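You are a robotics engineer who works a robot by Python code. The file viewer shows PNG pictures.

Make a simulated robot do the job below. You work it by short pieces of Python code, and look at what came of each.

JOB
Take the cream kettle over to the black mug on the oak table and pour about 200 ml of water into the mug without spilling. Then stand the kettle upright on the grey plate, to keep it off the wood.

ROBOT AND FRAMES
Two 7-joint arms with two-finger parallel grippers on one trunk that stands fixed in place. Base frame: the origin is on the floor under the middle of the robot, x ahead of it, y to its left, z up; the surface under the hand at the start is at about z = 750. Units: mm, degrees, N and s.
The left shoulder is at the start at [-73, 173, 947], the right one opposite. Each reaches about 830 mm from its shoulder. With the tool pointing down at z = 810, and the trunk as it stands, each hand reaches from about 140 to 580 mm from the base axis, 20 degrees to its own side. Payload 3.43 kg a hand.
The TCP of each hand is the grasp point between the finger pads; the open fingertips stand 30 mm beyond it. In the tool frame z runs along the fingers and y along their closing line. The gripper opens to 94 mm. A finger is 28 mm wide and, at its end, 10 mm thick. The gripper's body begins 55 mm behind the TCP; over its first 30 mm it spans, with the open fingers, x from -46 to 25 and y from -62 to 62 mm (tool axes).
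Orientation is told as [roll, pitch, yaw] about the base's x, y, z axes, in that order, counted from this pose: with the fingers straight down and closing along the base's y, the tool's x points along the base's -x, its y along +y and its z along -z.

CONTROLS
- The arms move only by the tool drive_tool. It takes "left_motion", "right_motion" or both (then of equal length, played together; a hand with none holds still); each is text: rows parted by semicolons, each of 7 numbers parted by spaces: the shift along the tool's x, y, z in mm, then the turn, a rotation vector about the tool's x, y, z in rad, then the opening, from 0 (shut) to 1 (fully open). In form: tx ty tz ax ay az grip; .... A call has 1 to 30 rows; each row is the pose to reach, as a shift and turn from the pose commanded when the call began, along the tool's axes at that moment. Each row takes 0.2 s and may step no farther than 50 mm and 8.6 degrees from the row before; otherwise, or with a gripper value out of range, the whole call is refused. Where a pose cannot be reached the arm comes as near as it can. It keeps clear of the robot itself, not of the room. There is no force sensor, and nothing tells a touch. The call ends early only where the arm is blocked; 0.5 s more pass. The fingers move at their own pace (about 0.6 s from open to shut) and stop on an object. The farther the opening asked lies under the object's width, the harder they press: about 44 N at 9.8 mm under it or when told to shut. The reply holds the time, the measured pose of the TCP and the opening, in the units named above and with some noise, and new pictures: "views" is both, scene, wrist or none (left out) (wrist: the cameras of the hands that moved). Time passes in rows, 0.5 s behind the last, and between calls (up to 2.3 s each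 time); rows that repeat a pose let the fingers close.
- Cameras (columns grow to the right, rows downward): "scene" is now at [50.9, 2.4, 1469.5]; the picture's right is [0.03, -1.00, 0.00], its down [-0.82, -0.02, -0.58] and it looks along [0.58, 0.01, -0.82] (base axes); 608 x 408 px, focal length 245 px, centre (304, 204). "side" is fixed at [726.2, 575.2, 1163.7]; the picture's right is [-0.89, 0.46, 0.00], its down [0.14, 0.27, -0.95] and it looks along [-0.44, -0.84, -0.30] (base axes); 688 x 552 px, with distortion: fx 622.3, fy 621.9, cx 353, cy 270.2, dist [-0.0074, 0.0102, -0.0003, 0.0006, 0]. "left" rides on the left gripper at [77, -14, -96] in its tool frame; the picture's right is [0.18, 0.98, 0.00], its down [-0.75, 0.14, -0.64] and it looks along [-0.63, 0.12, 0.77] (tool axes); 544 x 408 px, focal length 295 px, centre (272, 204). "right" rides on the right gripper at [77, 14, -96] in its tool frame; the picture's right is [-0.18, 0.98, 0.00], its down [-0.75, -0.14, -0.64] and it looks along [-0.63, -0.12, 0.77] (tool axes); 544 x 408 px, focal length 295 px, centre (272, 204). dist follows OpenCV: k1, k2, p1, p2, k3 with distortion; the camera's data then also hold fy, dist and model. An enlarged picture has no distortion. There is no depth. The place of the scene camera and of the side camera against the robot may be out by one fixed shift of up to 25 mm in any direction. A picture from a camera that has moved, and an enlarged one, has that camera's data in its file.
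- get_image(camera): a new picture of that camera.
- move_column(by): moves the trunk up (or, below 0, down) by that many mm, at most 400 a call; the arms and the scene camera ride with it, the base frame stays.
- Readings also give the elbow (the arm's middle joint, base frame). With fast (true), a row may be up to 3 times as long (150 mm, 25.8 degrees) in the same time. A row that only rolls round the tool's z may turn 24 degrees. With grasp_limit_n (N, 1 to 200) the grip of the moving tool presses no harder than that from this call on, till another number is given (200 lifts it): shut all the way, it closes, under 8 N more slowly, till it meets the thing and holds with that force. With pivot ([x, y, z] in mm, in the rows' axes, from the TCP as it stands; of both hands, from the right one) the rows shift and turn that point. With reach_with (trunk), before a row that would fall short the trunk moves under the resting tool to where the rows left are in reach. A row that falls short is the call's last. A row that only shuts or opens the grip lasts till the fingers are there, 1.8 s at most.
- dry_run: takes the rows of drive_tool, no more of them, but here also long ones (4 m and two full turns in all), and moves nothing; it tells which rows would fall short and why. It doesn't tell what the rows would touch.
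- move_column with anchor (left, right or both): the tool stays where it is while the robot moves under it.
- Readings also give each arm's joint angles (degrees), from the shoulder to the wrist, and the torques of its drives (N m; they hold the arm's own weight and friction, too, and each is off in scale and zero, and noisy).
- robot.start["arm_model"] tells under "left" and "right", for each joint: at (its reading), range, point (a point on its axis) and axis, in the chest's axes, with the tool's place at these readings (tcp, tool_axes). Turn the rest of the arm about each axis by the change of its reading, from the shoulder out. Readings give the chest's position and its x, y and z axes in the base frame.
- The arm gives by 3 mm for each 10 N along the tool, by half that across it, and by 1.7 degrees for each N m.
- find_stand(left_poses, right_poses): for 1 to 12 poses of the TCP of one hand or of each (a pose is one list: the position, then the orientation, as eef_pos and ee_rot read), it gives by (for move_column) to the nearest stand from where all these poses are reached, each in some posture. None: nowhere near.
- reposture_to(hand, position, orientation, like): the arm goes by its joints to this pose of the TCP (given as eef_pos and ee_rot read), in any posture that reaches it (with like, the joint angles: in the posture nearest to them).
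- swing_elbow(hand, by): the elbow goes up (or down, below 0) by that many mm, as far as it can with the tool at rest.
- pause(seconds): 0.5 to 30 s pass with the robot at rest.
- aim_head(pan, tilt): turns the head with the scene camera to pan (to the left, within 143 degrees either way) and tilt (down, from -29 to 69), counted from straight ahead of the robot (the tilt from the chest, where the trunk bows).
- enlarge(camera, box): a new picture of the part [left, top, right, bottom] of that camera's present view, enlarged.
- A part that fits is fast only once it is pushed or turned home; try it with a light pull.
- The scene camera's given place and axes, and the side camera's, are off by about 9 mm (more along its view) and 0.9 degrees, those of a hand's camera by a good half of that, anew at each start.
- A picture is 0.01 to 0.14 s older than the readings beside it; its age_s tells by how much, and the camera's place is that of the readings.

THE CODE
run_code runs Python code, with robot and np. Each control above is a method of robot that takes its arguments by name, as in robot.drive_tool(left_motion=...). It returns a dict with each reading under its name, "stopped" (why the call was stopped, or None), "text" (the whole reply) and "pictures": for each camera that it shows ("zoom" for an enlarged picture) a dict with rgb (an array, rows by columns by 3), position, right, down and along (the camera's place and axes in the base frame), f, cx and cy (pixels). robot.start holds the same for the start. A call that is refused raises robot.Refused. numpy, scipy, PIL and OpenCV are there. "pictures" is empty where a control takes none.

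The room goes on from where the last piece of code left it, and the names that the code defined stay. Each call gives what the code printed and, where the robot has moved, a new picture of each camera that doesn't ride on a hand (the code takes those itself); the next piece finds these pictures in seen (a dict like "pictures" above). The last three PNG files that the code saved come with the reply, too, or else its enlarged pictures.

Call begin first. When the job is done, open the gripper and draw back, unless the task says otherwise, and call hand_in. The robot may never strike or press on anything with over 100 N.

Request:
begin()

```text
The code runs in /workdir/runs/start0.
time_s: 0.0
left_eef_pos: [352.8, 85.9, 1147.2]
left_ee_rot: [0.0, 0.0, -0.1]
left_width: 93.9
left_joint angles: [-34.2, 22.6, 1.4, 48.6, -24.3, 110.5, 25.5]
left_joint torques: [-4.48, -10.66, 2.6, -4.71, -0.08, 0.09, 0.0]
left_elbow: [108.9, 190.4, 1215.9]
right_eef_pos: [329.2, -275.9, 1147.3]
right_ee_rot: [0.0, 0.0, -0.1]
right_width: 93.9
right_joint angles: [9.4, 8.7, 26.5, 56.0, -27.5, 109.5, 4.1]
right_joint torques: [-2.84, -11.33, 2.04, -4.6, -0.06, 0.24, -0.05]
right_elbow: [56.2, -279.0, 1222.1]
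trunk travel left (down, up): [-225.0, 110.0]
chest position: [-101.8, -0.9, 952.2]
chest axes: [[0.9847, 0.0, -0.1744], [0.0, 1.0, 0.0], [0.1744, 0.0, 0.9847]]
head pan, tilt: [1.4, 54.7]
at 0 s; pictures: scene, side
```

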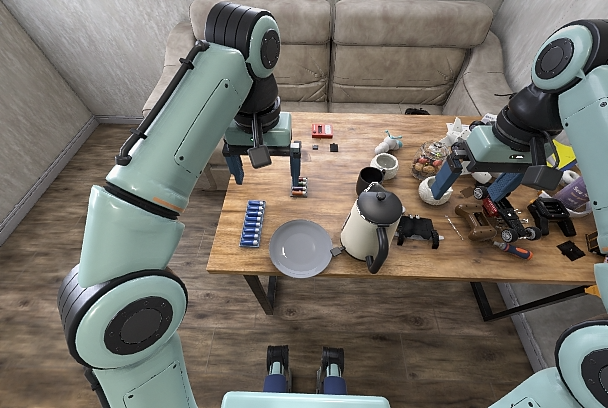

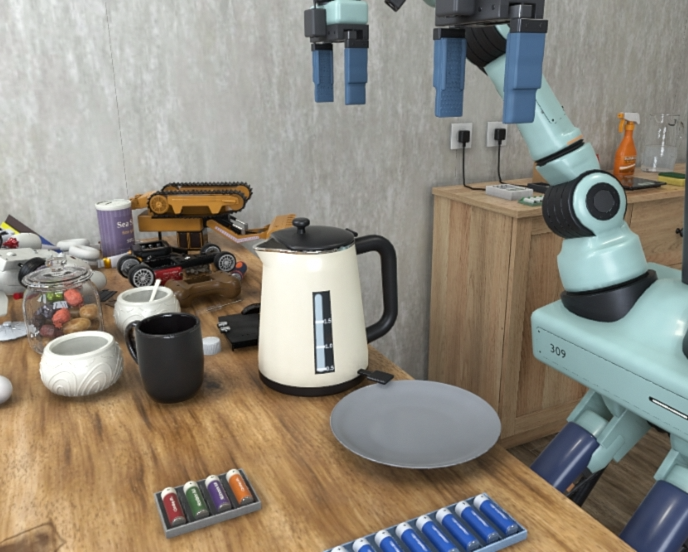

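```python
import json
print(robot.start.keys())
for k,v in robot.start['pictures'].items():
    print(k,{a:b for a,b in v.items() if a!='rgb'})
print(robot.start['arm_model'])
r1=robot.enlarge(camera='scene',box=[260,140,440,300])
r2=robot.enlarge(camera='side',box=[220,190,440,410])
r3=robot.enlarge(camera='side',box=[90,270,250,430])
print(r1['text']);print(r2['text'])
for r in (r1,r2,r3):
    print({a:(b if a!='rgb' else b.shape) for a,b in r['pictures']['zoom'].items()})
```

```text
dict_keys(['stopped', 'text', 'time_s', 'left_eef_pos', 'left_ee_rot', 'left_width', 'left_joint angles', 'left_joint torques', 'left_elbow', 'right_eef_pos', 'right_ee_rot', 'right_width', 'right_joint angles', 'right_joint torques', 'right_elbow', 'trunk travel left (down, up)', 'chest position', 'chest axes', 'head pan, tilt', 'pictures', 'arm_model'])
scene {'position': array([  50.9,    2.4, 1469.5]), 'right': array([ 0.0252, -0.9997,  0.    ]), 'down': array([-0.8159, -0.0206, -0.5779]), 'along': array([ 0.5777,  0.0146, -0.8161]), 'f': 245.1, 'cx': 304.0, 'cy': 204.0, 'age_s': 0.044}
right {'position': array([ 253. , -261.5, 1244. ]), 'right': array([1.842e-01, 9.829e-01, 4.000e-04]), 'down': array([ 0.7525, -0.1413,  0.6433]), 'along': array([ 0.6323, -0.1182, -0.7656]), 'f': 294.6, 'cx': 272.0, 'cy': 204.0, 'age_s': 0.036}
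left {'position': array([ 276.6,   70.5, 1242.5]), 'right': array([-0.1842,  0.9829, -0.0014]), 'down': array([0.7541, 0.1422, 0.6412]), 'along': array([ 0.6304,  0.117 , -0.7673]), 'f': 294.6, 'cx': 272.0, 'cy': 204.0, 'age_s': 0.031}
side {'position': array([ 726.2,  575.2, 1163.7]), 'right': array([-0.8856,  0.4644,  0.    ]), 'down': array([ 0.1391,  0.2654, -0.9541]), 'along': array([-0.443 , -0.845 , -0.2996]), 'f': 622.3, 'cx': 353.0, 'cy': 270.2, 'fy': 621.9, 'dist': array([-0.0074,  0.0102, -0.0003,  0.0006,  0.    ]), 'model': 'radial', 'age_s': 0.113}
{'left': {'at': [-34.25, 22.57, 1.44, 48.56, -24.26, 110.47, 25.54], 'range': [[-129.0, 129.0], [-84.0, 118.0], [-147.0, 147.0], [2.0, 147.0], [-164.0, 164.0], [-115.0, 115.0], [-172.0, 172.0]], 'point': [[30.0, 119.2, -148.5], [30.0, 173.4, 0.0], [60.7, 184.4, 91.1], [158.9, 187.4, 297.3], [223.2, 167.0, 373.3], [379.3, 85.3, 472.9], [391.5, 85.3, 404.0]], 'axis': [[0.0, 0.3429, 0.9394], [0.5628, 0.7765, -0.2834], [-0.3172, -0.1138, -0.9415], [0.5818, 0.7607, -0.2879], [-0.7714, 0.4038, -0.4919], [0.4244, 0.9023, 0.0751], [-0.1745, 0.0001, 0.9847]], 'slides': [False, False, False, False, False, False, False], 'tcp': [415.0, 85.3, 271.0], 'tool_axes': [[-0.9847, 0.0, -0.1745], [0.0, 1.0, -0.0001], [0.1745, -0.0001, -0.9847]]}, 'right': {'at': [9.41, 8.67, 26.52, 56.04, -27.48, 109.51, 4.07], 'range': [[-129.0, 129.0], [-84.0, 118.0], [-147.0, 147.0], [2.0, 147.0], [-164.0, 164.0], [-115.0, 115.0], [-172.0, 172.0]], 'point': [[30.0, -119.2, -148.5], [30.0, -173.4, 0.0], [44.4, -208.5, 89.0], [111.5, -278.7, 295.8], [179.7, -289.4, 370.3], [355.3, -276.0, 470.1], [367.5, -276.0, 401.2]], 'axis': [[0.0, 0.3429, -0.9394], [0.1635, 0.9267, 0.3383], [0.1487, -0.3621, 0.9202], [-0.2891, 0.874, 0.3907], [0.8674, 0.0665,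 0.4931], [-0.0696, 0.9975, -0.0121], [0.1747, 0.0003, -0.9846]], 'slides': [False, False, False, False, False, False, False], 'tcp': [391.1, -275.9, 268.3], 'tool_axes': [[-0.9846, 0.0002, -0.1747], [0.0002, 1.0, 0.0003], [0.1747, 0.0003, -0.9846]]}}
2.55 times; it has an f, cx and cy of its own
2.49 times; it has an f, cx and cy of its own
{'position': array([  50.9,    2.4, 1469.5]), 'right': array([ 0.0252, -0.9997,  0.    ]), 'down': array([-0.8159, -0.0206, -0.5779]), 'along': array([ 0.5777,  0.0146, -0.8161]), 'f': 625.0, 'cx': 186.7, 'cy': 163.2, 'age_s': 0.044, 'rgb': (408, 608, 3)}
{'position': array([ 726.2,  575.2, 1163.7]), 'right': array([-0.8856,  0.4644,  0.    ]), 'down': array([ 0.1391,  0.2654, -0.9541]), 'along': array([-0.443 , -0.845 , -0.2996]), 'f': 1547.8, 'cx': 401.4, 'cy': 199.5, 'age_s': 0.113, 'rgb': (548, 688, 3)}
{'position': array([ 726.2,  575.2, 1163.7]), 'right': array([-0.8856,  0.4644,  0.    ]), 'down': array([ 0.1391,  0.2654, -0.9541]), 'along': array([-0.443 , -0.845 , -0.2996]), 'f': 2125.2, 'cx': 969.9, 'cy': 0.5, 'age_s': 0.113, 'rgb': (548, 688, 3)}
at 0 s; pictures: 002_zoom.png, 003_zoom.png, 004_zoom.png
```

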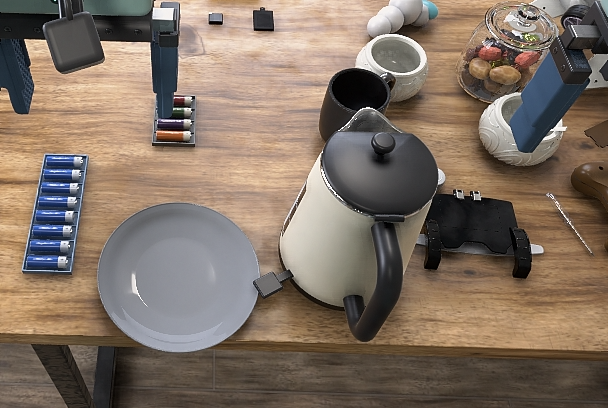

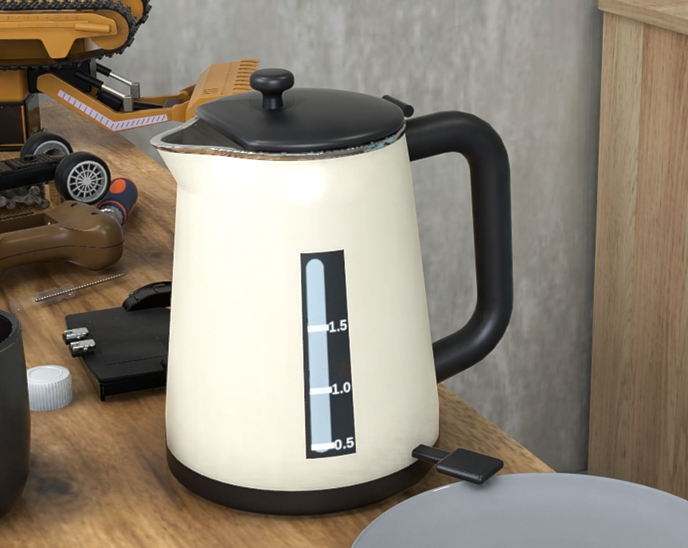

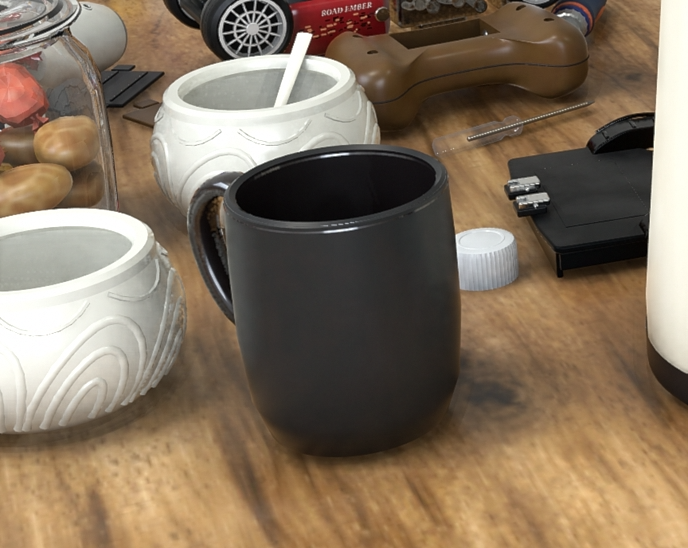

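```python
from PIL import Image, ImageDraw
import cv2
from scipy.spatial.transform import Rotation as Rot
from scipy.optimize import least_squares
np.set_printoptions(precision=1,suppress=True,linewidth=160)
Z1=r1['pictures']['zoom'];Z2=r2['pictures']['zoom'];Z3=r3['pictures']['zoom']
def ray(c,u,v):
    if 'dist' in c:
        K=np.array([[c['f'],0,c['cx']],[0,c['fy'],c['cy']],[0,0,1]])
        x,y=cv2.undistortPoints(np.array([[[u,v]]],float),K,np.array(c['dist']))[0,0]
    else:
        x=(u-c['cx'])/c['f'];y=(v-c['cy'])/c['f']
    d=np.array(c['along'])+x*np.array(c['right'])+y*np.array(c['down'])
    return np.array(c['position'],float),d/np.linalg.norm(d)
def onz(c,u,v,z):
    p,d=ray(c,u,v);return p+d*(z-p[2])/d[2]
def tri(obs):
    A=np.zeros((3,3));b=np.zeros(3);R=[]
    for c,u,v in obs:
        p,d=ray(c,u,v);M=np.eye(3)-np.outer(d,d);A+=M;b+=M@p;R.append((p,M))
    x=np.linalg.solve(A,b)
    return x,np.array([np.linalg.norm(M@(x-p)) for p,M in R])
def proj(c,P):
    P=np.atleast_2d(P)-np.array(c['position'])
    z=P@np.array(c['along']);x=P@np.array(c['right'])/z;y=P@np.array(c['down'])/z
    return np.stack([c['cx']+c['f']*x,c['cy']+c.get('fy',c['f'])*y],-1)
def save(c,name,s=1):
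    im=Image.fromarray(c['rgb'])
    if s!=1: im=im.resize((int(im.width*s),int(im.height*s)),Image.LANCZOS)
    im.save(name)
print('knob',tri([(Z1,383,142),(Z2,272,76)]))
print('spout',tri([(Z1,366,109),(Z2,151,140)]))
print('switch',tri([(Z1,268,285),(Z2,470,462)]))
print('mug',tri([(Z1,359,90),(Z3,336,185)]))
print('plate',tri([(Z1,178,277),(robot.start['pictures']['side'],415,422)]))
save(robot.start['pictures']['left'],'l.png',1.5);save(robot.start['pictures']['right'],'r.png',1.5)
```

```text
knob (array([ 416.9, -175. ,  983.8]), array([7.1, 7.1]))
spout (array([ 484.1, -175.5,  955.8]), array([5.4, 5.4]))
switch (array([352.8, -78.4, 784.9]), array([10.7, 10.7]))
mug (array([ 596. , -203.7,  859.7]), array([7.3, 7.3]))
plate (array([366.5,  27.7, 774.1]), array([9.9, 9.9]))
at 0 s; pictures: l.png, r.png
```

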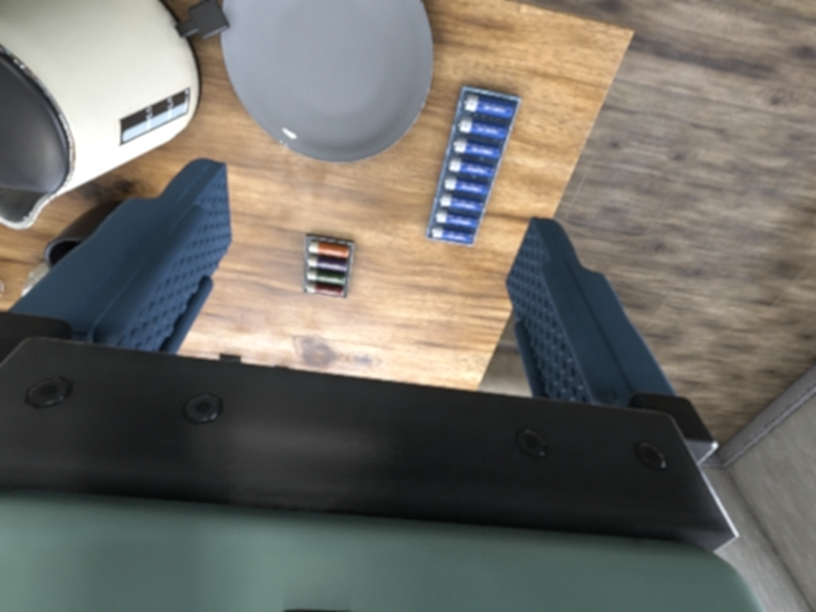

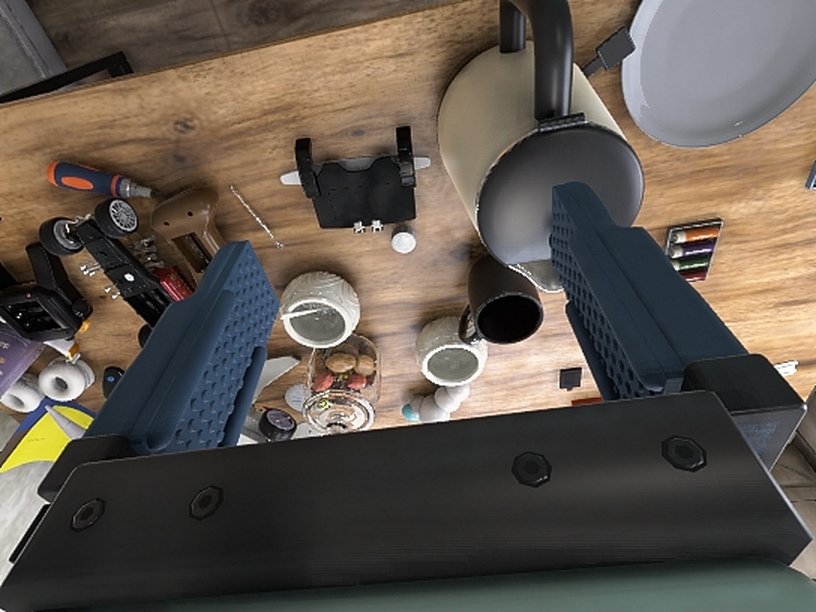

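```python
R0=np.diag([-1.,1,-1])
def RPY(r,p,y): return Rot.from_euler('xyz',[r,p,y],degrees=True).as_matrix()@R0
def toRPY(R): return Rot.from_matrix(R@R0).as_euler('xyz',degrees=True)
last=robot.start
CMD={h:[np.array(last[h+'_eef_pos'],float),RPY(*last[h+'_ee_rot']),1.0] for h in('left','right')}
def meas(h,r=None):
    r=r or last
    return np.array(r[h+'_eef_pos'],float),RPY(*r[h+'_ee_rot'])
def sync(h):
    p,R=meas(h);CMD[h][0]=p;CMD[h][1]=R
def rows_of(h,poses):
    p0,Rc,_=CMD[h];out=[]
    for p,R,g in poses:
        t=Rc.T@(p-p0);a=Rot.from_matrix(Rc.T@R).as_rotvec()
        out.append(' '.join('%.3f'%x for x in t)+' '+' '.join('%.5f'%x for x in a)+' %.3f'%g)
    return ';'.join(out)
def show(h,r=None):
    r=r or last
    print('t',r['time_s'],h,r[h+'_eef_pos'],r[h+'_ee_rot'],'w',r[h+'_width'],'q',r[h+'_joint angles'],'tau',r[h+'_joint torques'],'elb',r[h+'_elbow'],'stopped',r['stopped'])
def play(h,poses,views='none',**kw):
    global last
    for i in range(0,len(poses),30):
        ch=poses[i:i+30]
        r=robot.drive_tool(**{h+'_motion':rows_of(h,ch)},views=views if i+30>=len(poses) else 'none',**kw)
        last=r
        CMD[h]=[ch[-1][0].copy(),ch[-1][1].copy(),ch[-1][2]]
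        if r['stopped']:
            print('STOPPED',r['text']);sync(h);return r
    return r
def interp(a,b,step=30,astep=6,smooth=True,n=None):
    (p0,Ra,g0),(p1,Rb,g1)=a,b
    rv=Rot.from_matrix(Ra.T@Rb).as_rotvec()
    k=1.57 if smooth else 1
    if n is None: n=int(max(1,np.ceil(k*np.linalg.norm(p1-p0)/step),np.ceil(k*np.degrees(np.linalg.norm(rv))/astep)))
    out=[]
    for i in range(1,n+1):
        s=i/n
        if smooth: s=.5-.5*np.cos(np.pi*s)
        out.append((p0+(p1-p0)*s,Ra@Rot.from_rotvec(rv*s).as_matrix(),g1))
    return out
def goto(h,p=None,R=None,g=None,step=40,astep=8,views='none',**kw):
    c=CMD[h]
    b=(c[0] if p is None else np.array(p,float),c[1] if R is None else R,c[2] if g is None else g)
    r=play(h,interp(c,b,step,astep),views,**kw);show(h);return r
def dry(h,poses):
    r=robot.dry_run(**{h+'_motion':rows_of(h,poses)});print(r['text']);return r
def img(c):
    return robot.get_image(camera=c)['pictures'][c]
def zoom(c,box):
    return robot.enlarge(camera=c,box=[int(b) for b in box])['pictures']['zoom']
Z4=zoom('side',[290,200,410,400])
Z5=zoom('right',[280,0,460,240])
Z6=zoom('side',[295,0,555,130])
```

```text
at 0 s; pictures: 005_zoom.png, 006_zoom.png, 007_zoom.png
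```

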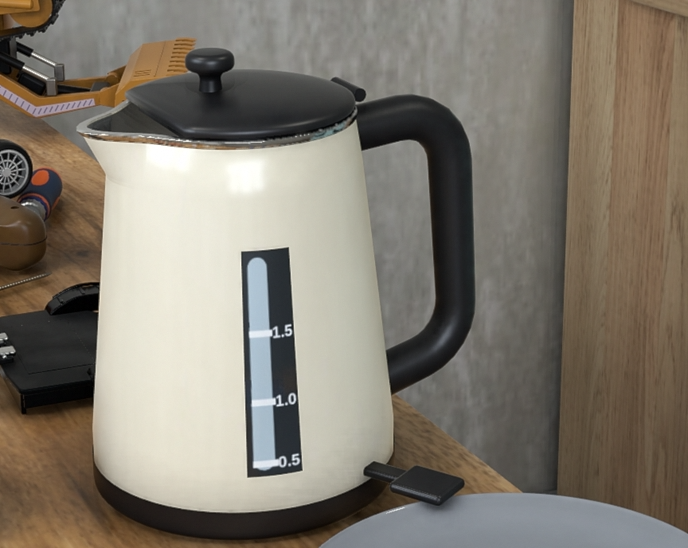

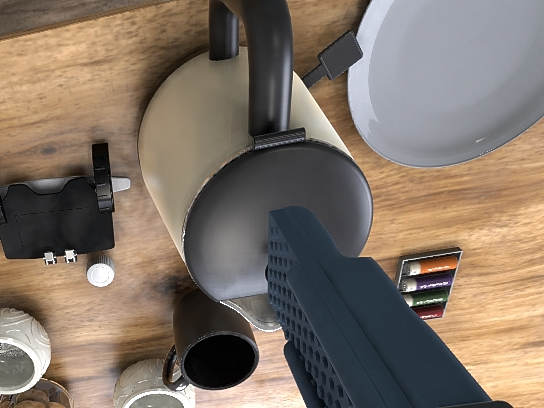

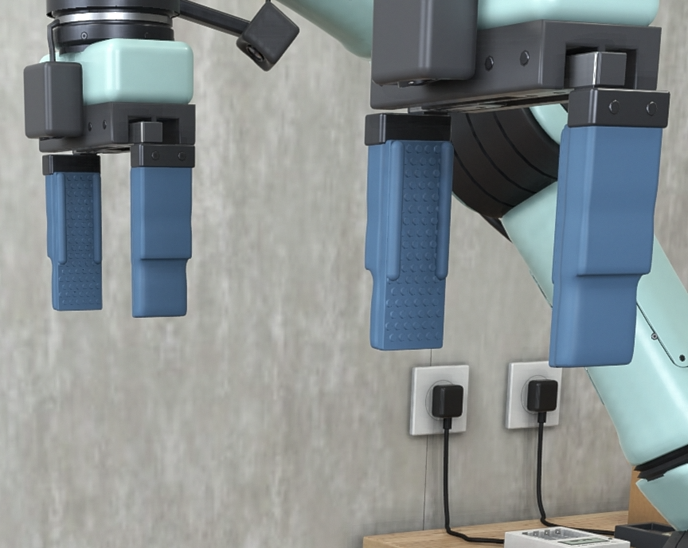

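```python
V={}
def grab(name,h):
    V[name]=img(h);V[name]['tool']=meas(h);return V[name]
tgt=(np.array([370,110,1010.]),RPY(0,-45,-80),1.0)
r=dry('left',[tgt])
```

```text
every row is in reach
at 0 s; pictures: scene, side
```

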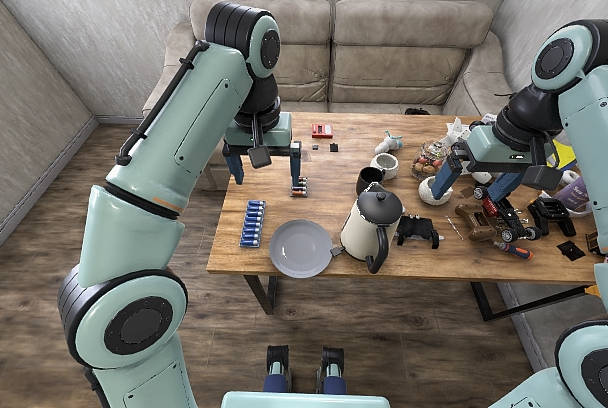

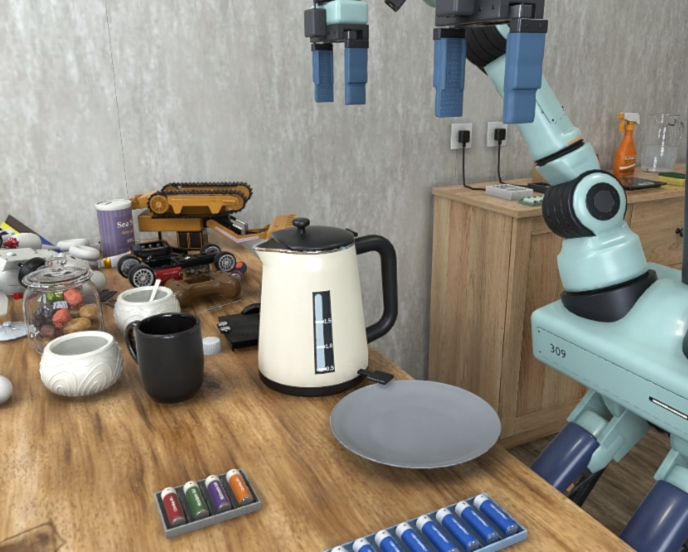

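```python
V['L0']=robot.start['pictures']['left'];V['L0']['tool']=meas('left',robot.start)
V['R0']=robot.start['pictures']['right'];V['R0']['tool']=meas('right',robot.start)
goto('left',tgt[0],tgt[1])
c=grab('L1','left');save(c,'l.png',2)
```

```text
t 4.0 left [370.0, 108.5, 1009.2] [-0.1, -44.9, -80.1] w 93.9 q [-4.4, 7.6, -1.3, 94.4, 27.3, 63.9, -93.0] tau [-3.06, -10.69, 3.19, -5.38, 1.0, 0.25, 0.01] elb [53.5, 276.8, 1230.0] stopped None
at 4 s; pictures: scene, side, l.png
```

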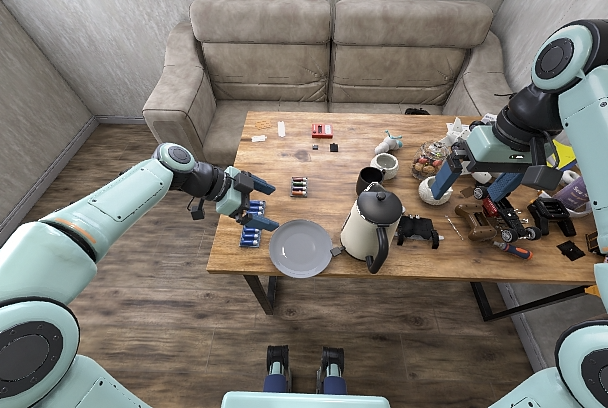

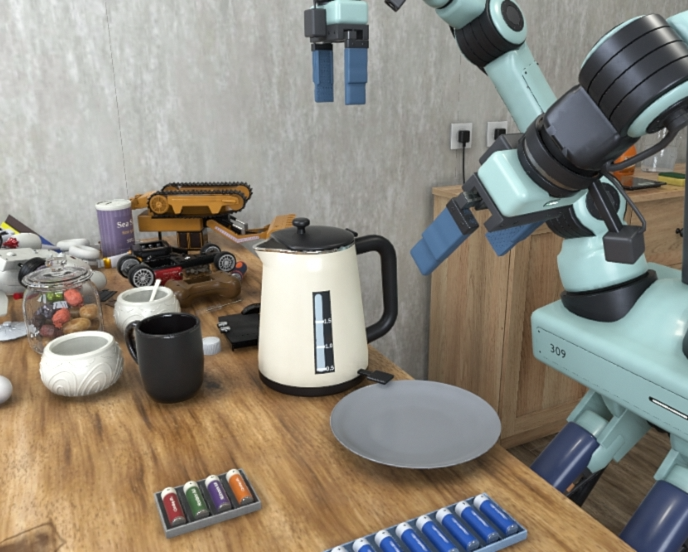

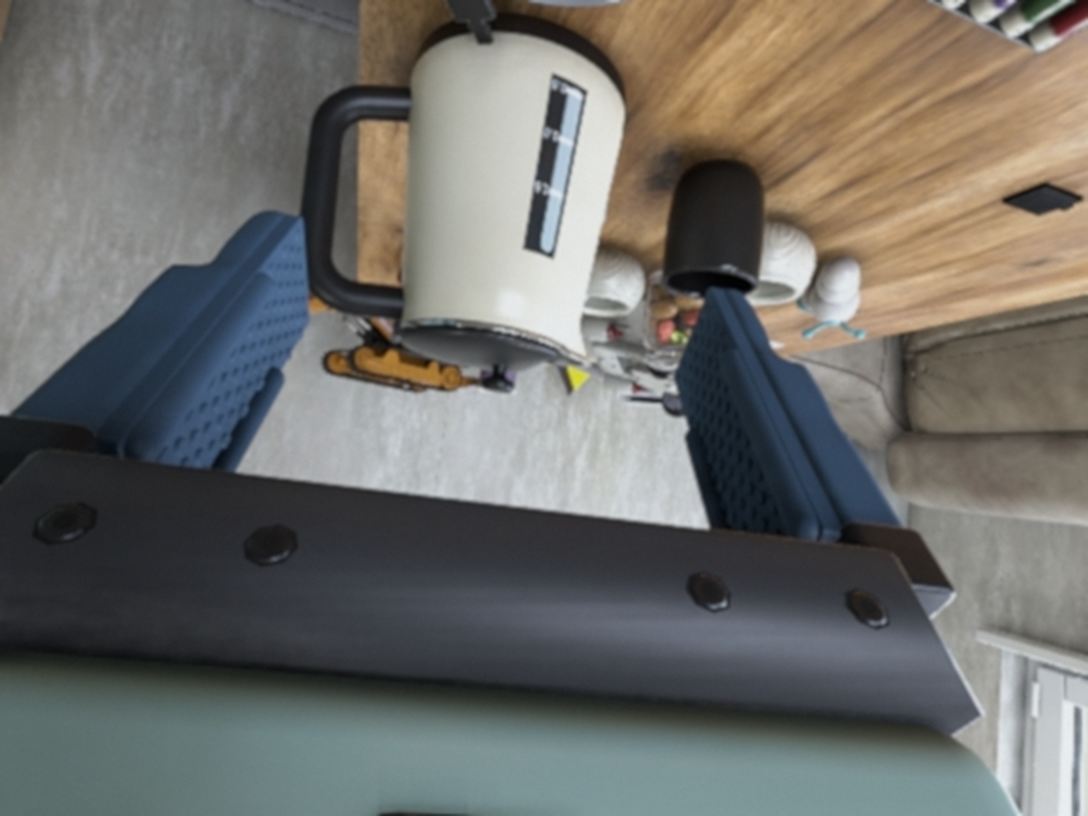

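```python
def grabz(name,h,box):
    V[name]=zoom(h,box);V[name]['tool']=meas(h);return V[name]
c=grabz('L1z','left',[130,0,400,202]);save(c,'a.png',2)
goto('left',[470,-20,1060],RPY(0,-20,-80))
c=grab('L2','left');save(c,'b.png',2)
c=grabz('L2z','left',[110,0,410,225]);save(c,'c.png',2)
```

```text
t 6.1 left [469.3, -19.5, 1059.0] [0.1, -19.9, -79.9] w 93.9 q [-28.6, 51.6, -2.0, 14.4, -4.4, 102.4, -57.8] tau [-5.68, -16.55, 1.95, -4.83, 0.43, -0.28, -0.04] elb [201.0, 107.9, 1110.1] stopped None
at 6 s; pictures: scene, side, a.png, b.png, c.png
```

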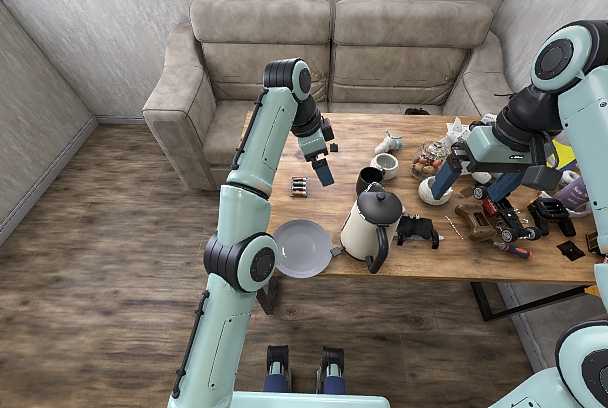

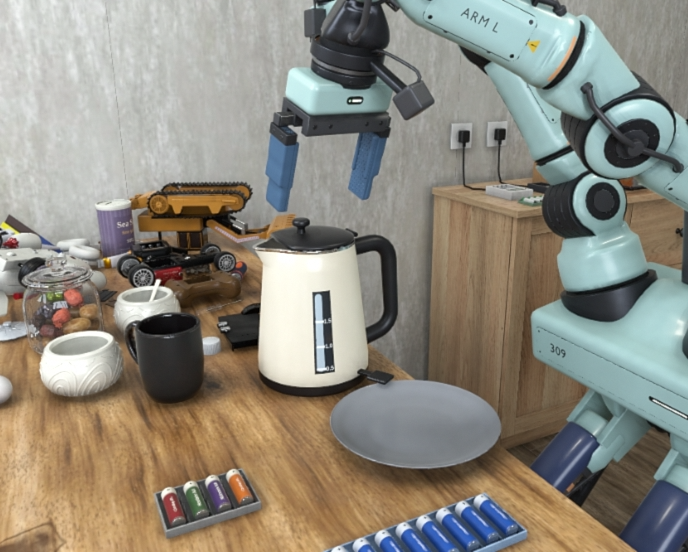

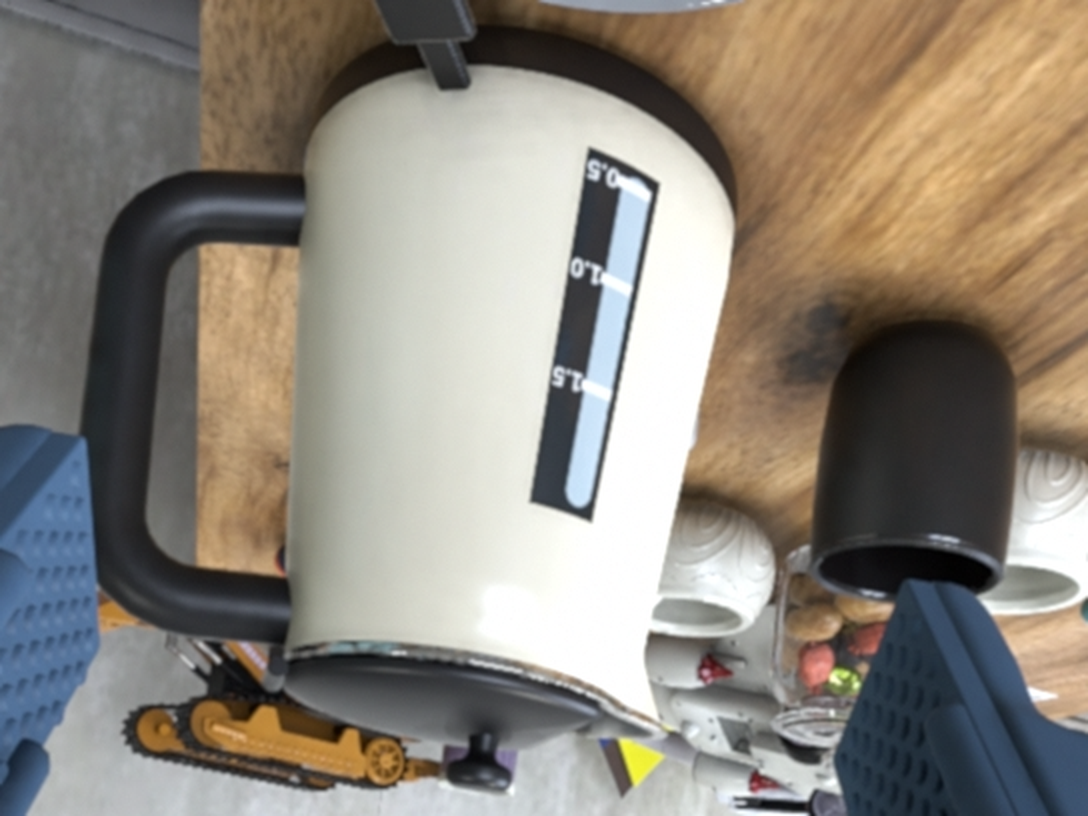

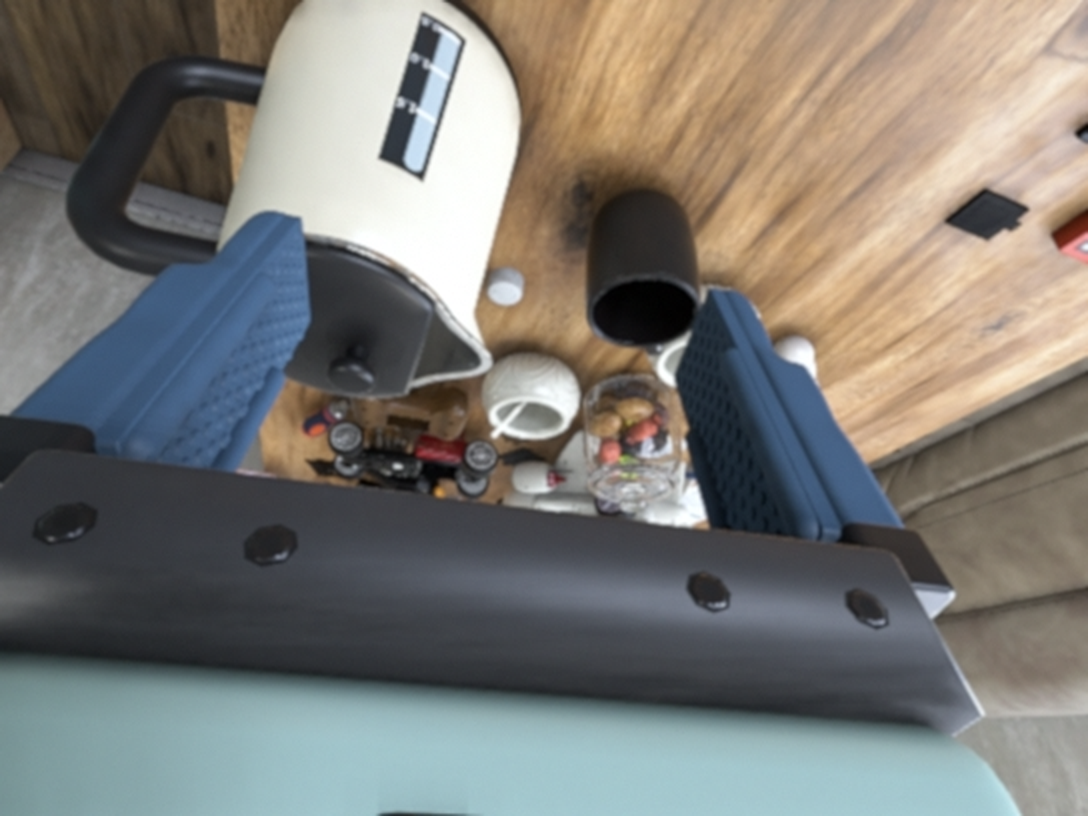

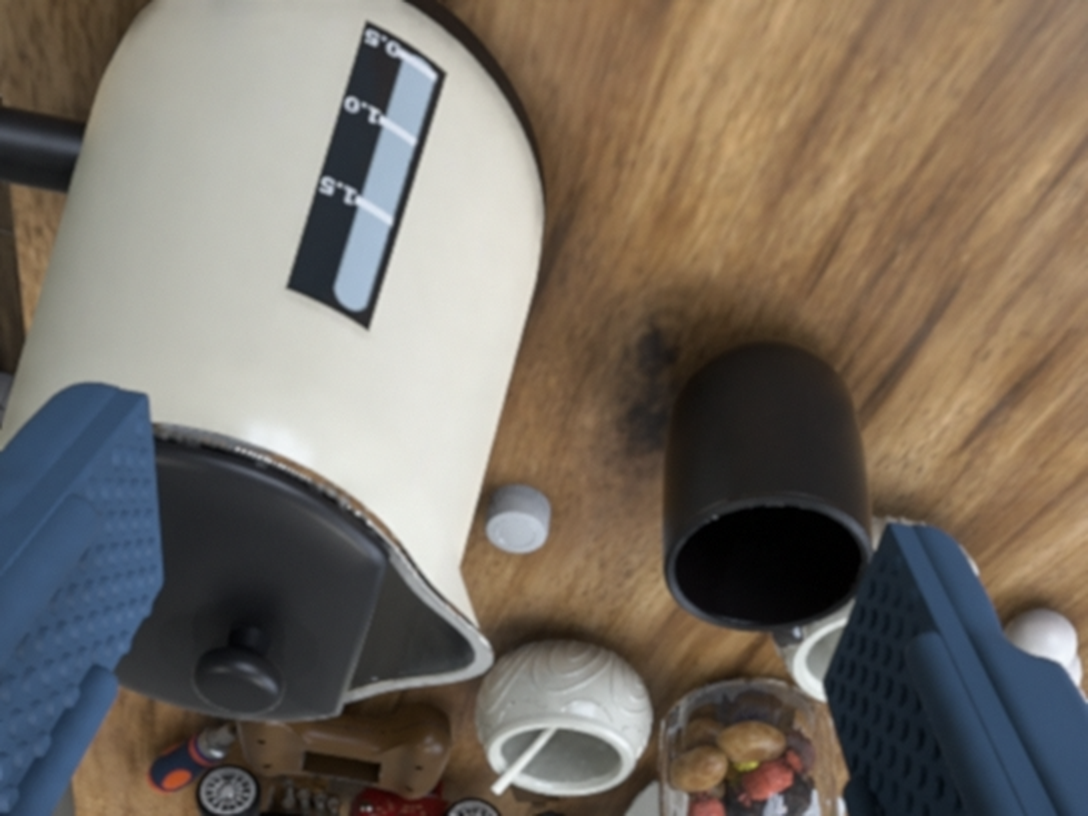

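```python
goto('left',[340,110,1060],RPY(0,0,-30))
c=grabz('L3z','left',[110,0,410,225]);save(c,'a.png',2);grab('L3','left')
goto('right',[300,-175,1090],RPY(0,-5,0))
c=grabz('R1z','right',[130,0,430,225]);save(c,'b.png',2);grab('R1','right')
goto('right',[390,-340,1090],RPY(0,-20,65))
c=grabz('R2z','right',[130,0,430,225]);save(c,'c.png',2);grab('R2','right')
```

```text
t 8.7 left [340.3, 108.8, 1059.7] [0.0, 0.1, -30.0] w 93.9 q [-38.1, 12.6, -11.8, 78.7, -19.9, 88.8, -4.8] tau [-3.54, -8.71, 2.42, -5.37, 0.03, 0.18, 0.04] elb [64.7, 220.9, 1236.5] stopped None
t 10.3 right [299.2, -172.9, 1091.3] [0.0, -5.3, -0.1] w 93.9 q [5.5, -2.0, 29.8, 87.8, -23.1, 87.7, 21.4] tau [-3.35, -8.44, 2.47, -6.12, -0.09, 0.21, -0.04] elb [1.1, -267.5, 1247.6] stopped None
t 13.6 right [390.2, -340.8, 1091.9] [0.1, -19.9, 65.2] w 93.9 q [21.2, 16.3, 15.3, 48.5, -3.2, 98.0, -78.1] tau [-3.34, -14.26, 1.46, -5.12, 0.31, 0.15, -0.02] elb [90.9, -309.5, 1192.5] stopped None
at 14 s; pictures: scene, side, a.png, b.png, c.png
```

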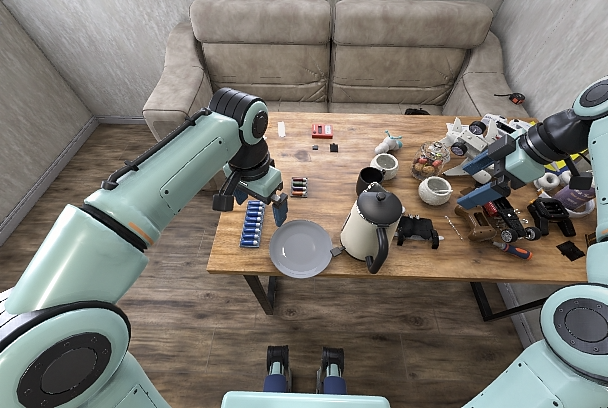

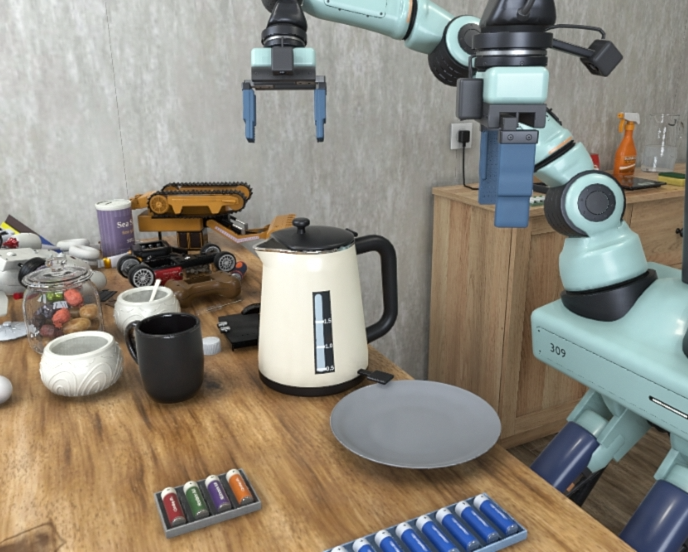

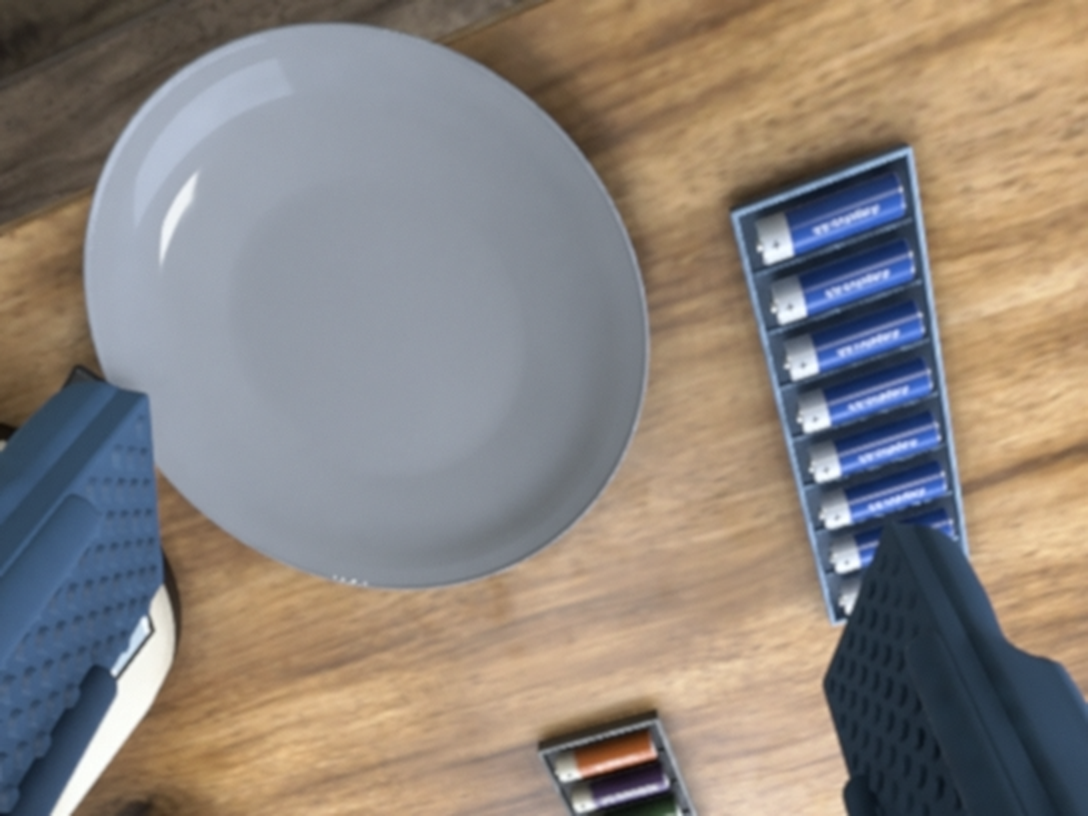

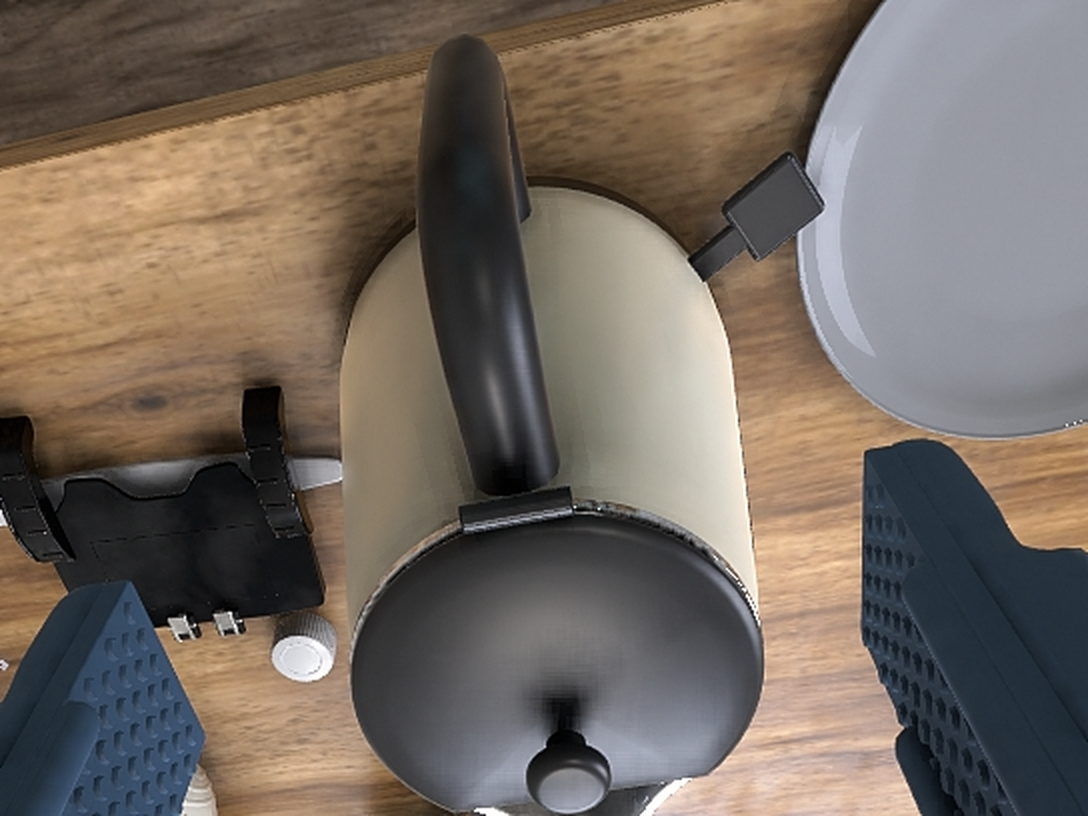

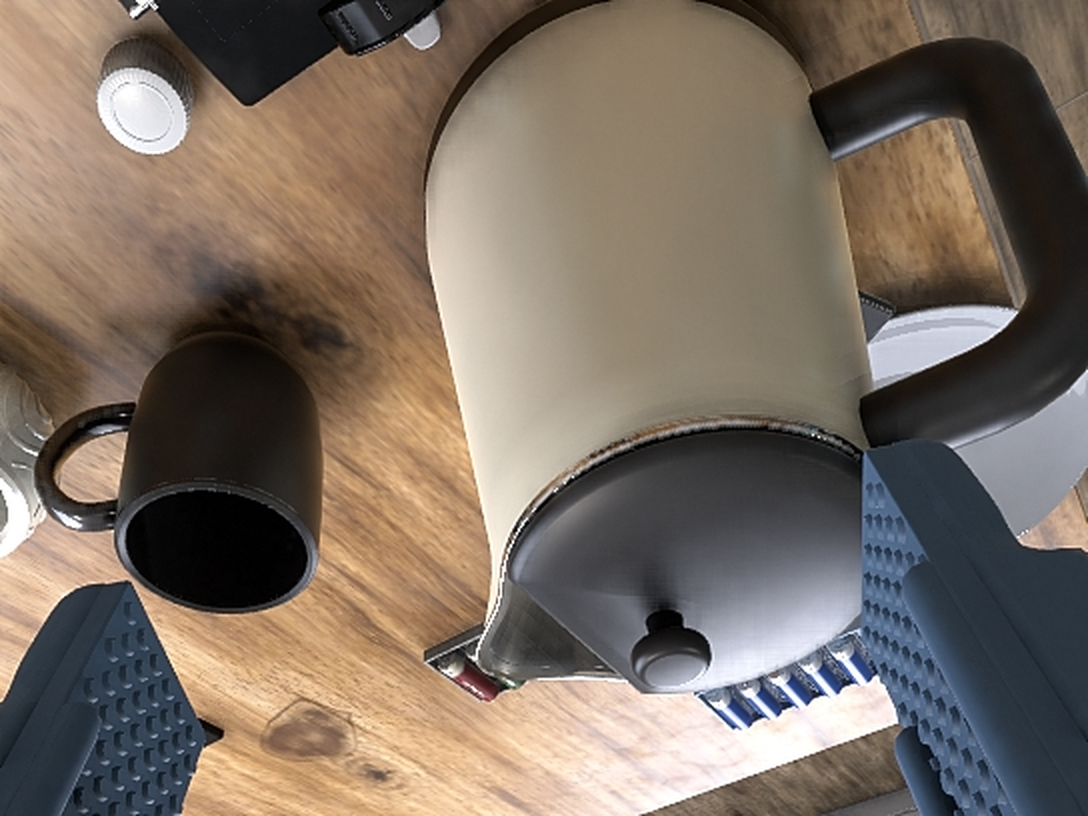

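```python
V['S0']=robot.start['pictures']['scene'];V['Sz']=Z1;V['D0']=robot.start['pictures']['side'];V['Dk']=Z2;V['Dm']=Z3;V['Dk2']=Z4;V['R0z']=Z5;Z5['tool']=V['R0']['tool'];V['Df']=Z6
V['Dz']=zoom('side',[0,280,344,552]);V['Dz2']=zoom('side',[250,280,594,552])
X0,X1,Y0,Y1=250,900,-500,350
def ortho(c,z=750):
    xs=np.arange(X0,X1);ys=np.arange(Y0,Y1)
    P=np.stack(np.meshgrid(xs,ys,indexing='ij'),-1).reshape(-1,2);P=np.c_[P,np.full(len(P),z)]
    uv=proj(c,P).reshape(len(xs),len(ys),2).astype(np.float32)
    ok=((P-c['position'])@c['along']>10).reshape(len(xs),len(ys))
    uv[~ok]=-100
    o=cv2.remap(c['rgb'],uv[...,0]-.5,uv[...,1]-.5,cv2.INTER_CUBIC)
    return o
names=['L0','L1','L1z','L2','L2z','L3','L3z','R0','R0z','R1','R1z','R2','R2z','Sz','Dz','Dz2']
O={n:ortho(V[n]) for n in names}
def woodmask(o):
    h=cv2.cvtColor(cv2.GaussianBlur(o,(0,0),2),cv2.COLOR_RGB2HSV)
    m=((h[...,0]>6)&(h[...,0]<24)&(h[...,1]>62)&(h[...,2]>70)).astype(np.uint8)
    m[:60]=0
    m=cv2.morphologyEx(m,cv2.MORPH_CLOSE,np.ones((9,9),np.uint8))
    return m
def hp(o):
    g=np.log(cv2.cvtColor(o,cv2.COLOR_RGB2GRAY).astype(np.float32)+10)
    return cv2.GaussianBlur(g,(0,0),1.3)-cv2.GaussianBlur(g,(0,0),6)
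H={n:hp(O[n]) for n in names};M={n:cv2.erode(woodmask(O[n]),np.ones((49,49),np.uint8)) for n in names}
matches=[]
import itertools
for a,b in itertools.combinations(names,2):
    if a[:2]==b[:2] or (a[0]=='D' and b[0]=='D'): continue
    k=0
    for i in range(60,X1-X0-60,24):
        for j in range(60,Y1-Y0-60,24):
            if M[a][i,j] and M[b][max(0,i-12):i+12,j-12:j+12].any():
                T=H[a][i-20:i+21,j-20:j+21];S=H[b][i-55:i+56,j-55:j+56]
                cc=cv2.matchTemplate(S,T,cv2.TM_CCOEFF_NORMED);_,mx,_,(dj,di)=cv2.minMaxLoc(cc)
                if mx>0.72 and 0<di<70 and 0<dj<70:
                    sub=lambda l,m,r:(l-r)/(2*(l-2*m+r))
                    fi=di-35+sub(cc[di-1,dj],mx,cc[di+1,dj]);fj=dj-35+sub(cc[di,dj-1],mx,cc[di,dj+1])
                    matches.append((a,proj(V[a],[X0+i,Y0+j,750])[0],b,proj(V[b],[X0+i+fi,Y0+j+fj,750])[0],fi,fj));k+=1
    if k>2: print(a,b,k,np.median([m[4:] for m in matches[-k:]],0))
print(len(matches))
```

```text
L0 L3 17 [-7.5  3.4]
L0 L3z 20 [-7.6  3.2]
L0 R0 21 [ 5.7 13.9]
L0 R0z 13 [ 5.7 13.9]
L0 R1 31 [ 5.6 16.6]
L0 Sz 43 [4.2 8.3]
L0 Dz 13 [-20.9  14.5]
L0 Dz2 10 [-20.2  15.1]
L1 L2 67 [-0.6  3.6]
L1 L2z 32 [-0.1  3.3]
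L1 L3 21 [ 5.1 -4.8]
L1 L3z 9 [ 5.  -4.7]
L1 R2 14 [23.4 15. ]
L1 R2z 14 [23.4 15. ]
L1 Sz 16 [14.6  0.3]
L1 Dz 70 [-9.1  4.5]
L1z L2 11 [0.  3.8]
L1z L2z 11 [-0.   3.6]
L1z L3 9 [ 5.  -4.5]
L1z L3z 7 [ 5.  -4.6]
L1z Sz 5 [14.5  0.5]
L1z Dz 11 [-10.9   5. ]
L2 L3 15 [ 5.  -8.2]
L2 L3z 4 [ 4.8 -8. ]
L2 R0z 3 [22.3  0.6]
L2 R2 7 [21.6 10.4]
L2 R2z 7 [21.6 10.4]
L2 Sz 12 [14.3 -2.5]
L2 Dz 40 [-9.  1.]
L2z L3 14 [ 5.  -8.1]
L2z L3z 4 [ 4.8 -8. ]
L2z R2 3 [21.6 10.4]
L2z R2z 3 [21.7 10.4]
L2z Sz 9 [14.4 -2.6]
L2z Dz 25 [-9.6  1.3]
L3 R0 4 [13.  10.2]
L3 R1 3 [12.3 11.7]
L3 R2 4 [16.1 19.5]
L3 R2z 3 [16.1 18. ]
L3 Sz 22 [9.9 5. ]
L3 Dz 22 [-15.    9.8]
L3 Dz2 6 [-14.4  11. ]
L3z R0 14 [13.2 10.6]
L3z R0z 11 [13.4 10.6]
L3z R1 6 [12.3 11.9]
L3z Sz 27 [10.7  5. ]
L3z Dz 24 [-14.2  10.3]
L3z Dz2 12 [-13.  12.]
R0 R1 34 [-0.4  0.2]
R0 R1z 16 [-0.3  0.2]
R0 R2 15 [ 5.7 14.4]
R0 R2z 12 [ 5.2 14.2]
R0 Sz 55 [-2.8 -4.9]
R0 Dz 6 [-26.2   1.4]
R0 Dz2 7 [-25.2   1.7]
R0z R1 20 [-0.4  0.1]
R0z R1z 17 [-0.3 -0. ]
R0z R2 18 [-0.2  7.7]
R0z R2z 12 [ 4.6 13.8]
R0z Sz 36 [-2.8 -5. ]
R0z Dz 8 [-26.    1.3]
R0z Dz2 5 [-25.9   1.6]
R1 Sz 49 [-4.1  0.4]
R1 Dz2 4 [-24.5   1.1]
R1z Sz 15 [-4.5  0.9]
R2 Sz 3 [ -7.3 -12.7]
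R2 Dz 18 [-31.3 -12.5]
R2z Sz 3 [ -7.9 -21.3]
R2z Dz 16 [-31.3 -12.1]
Sz Dz 21 [-24.5   5.5]
Sz Dz2 11 [-24.1   6.8]
1188
at 14 s; pictures: 028_zoom.png, 029_zoom.png
```

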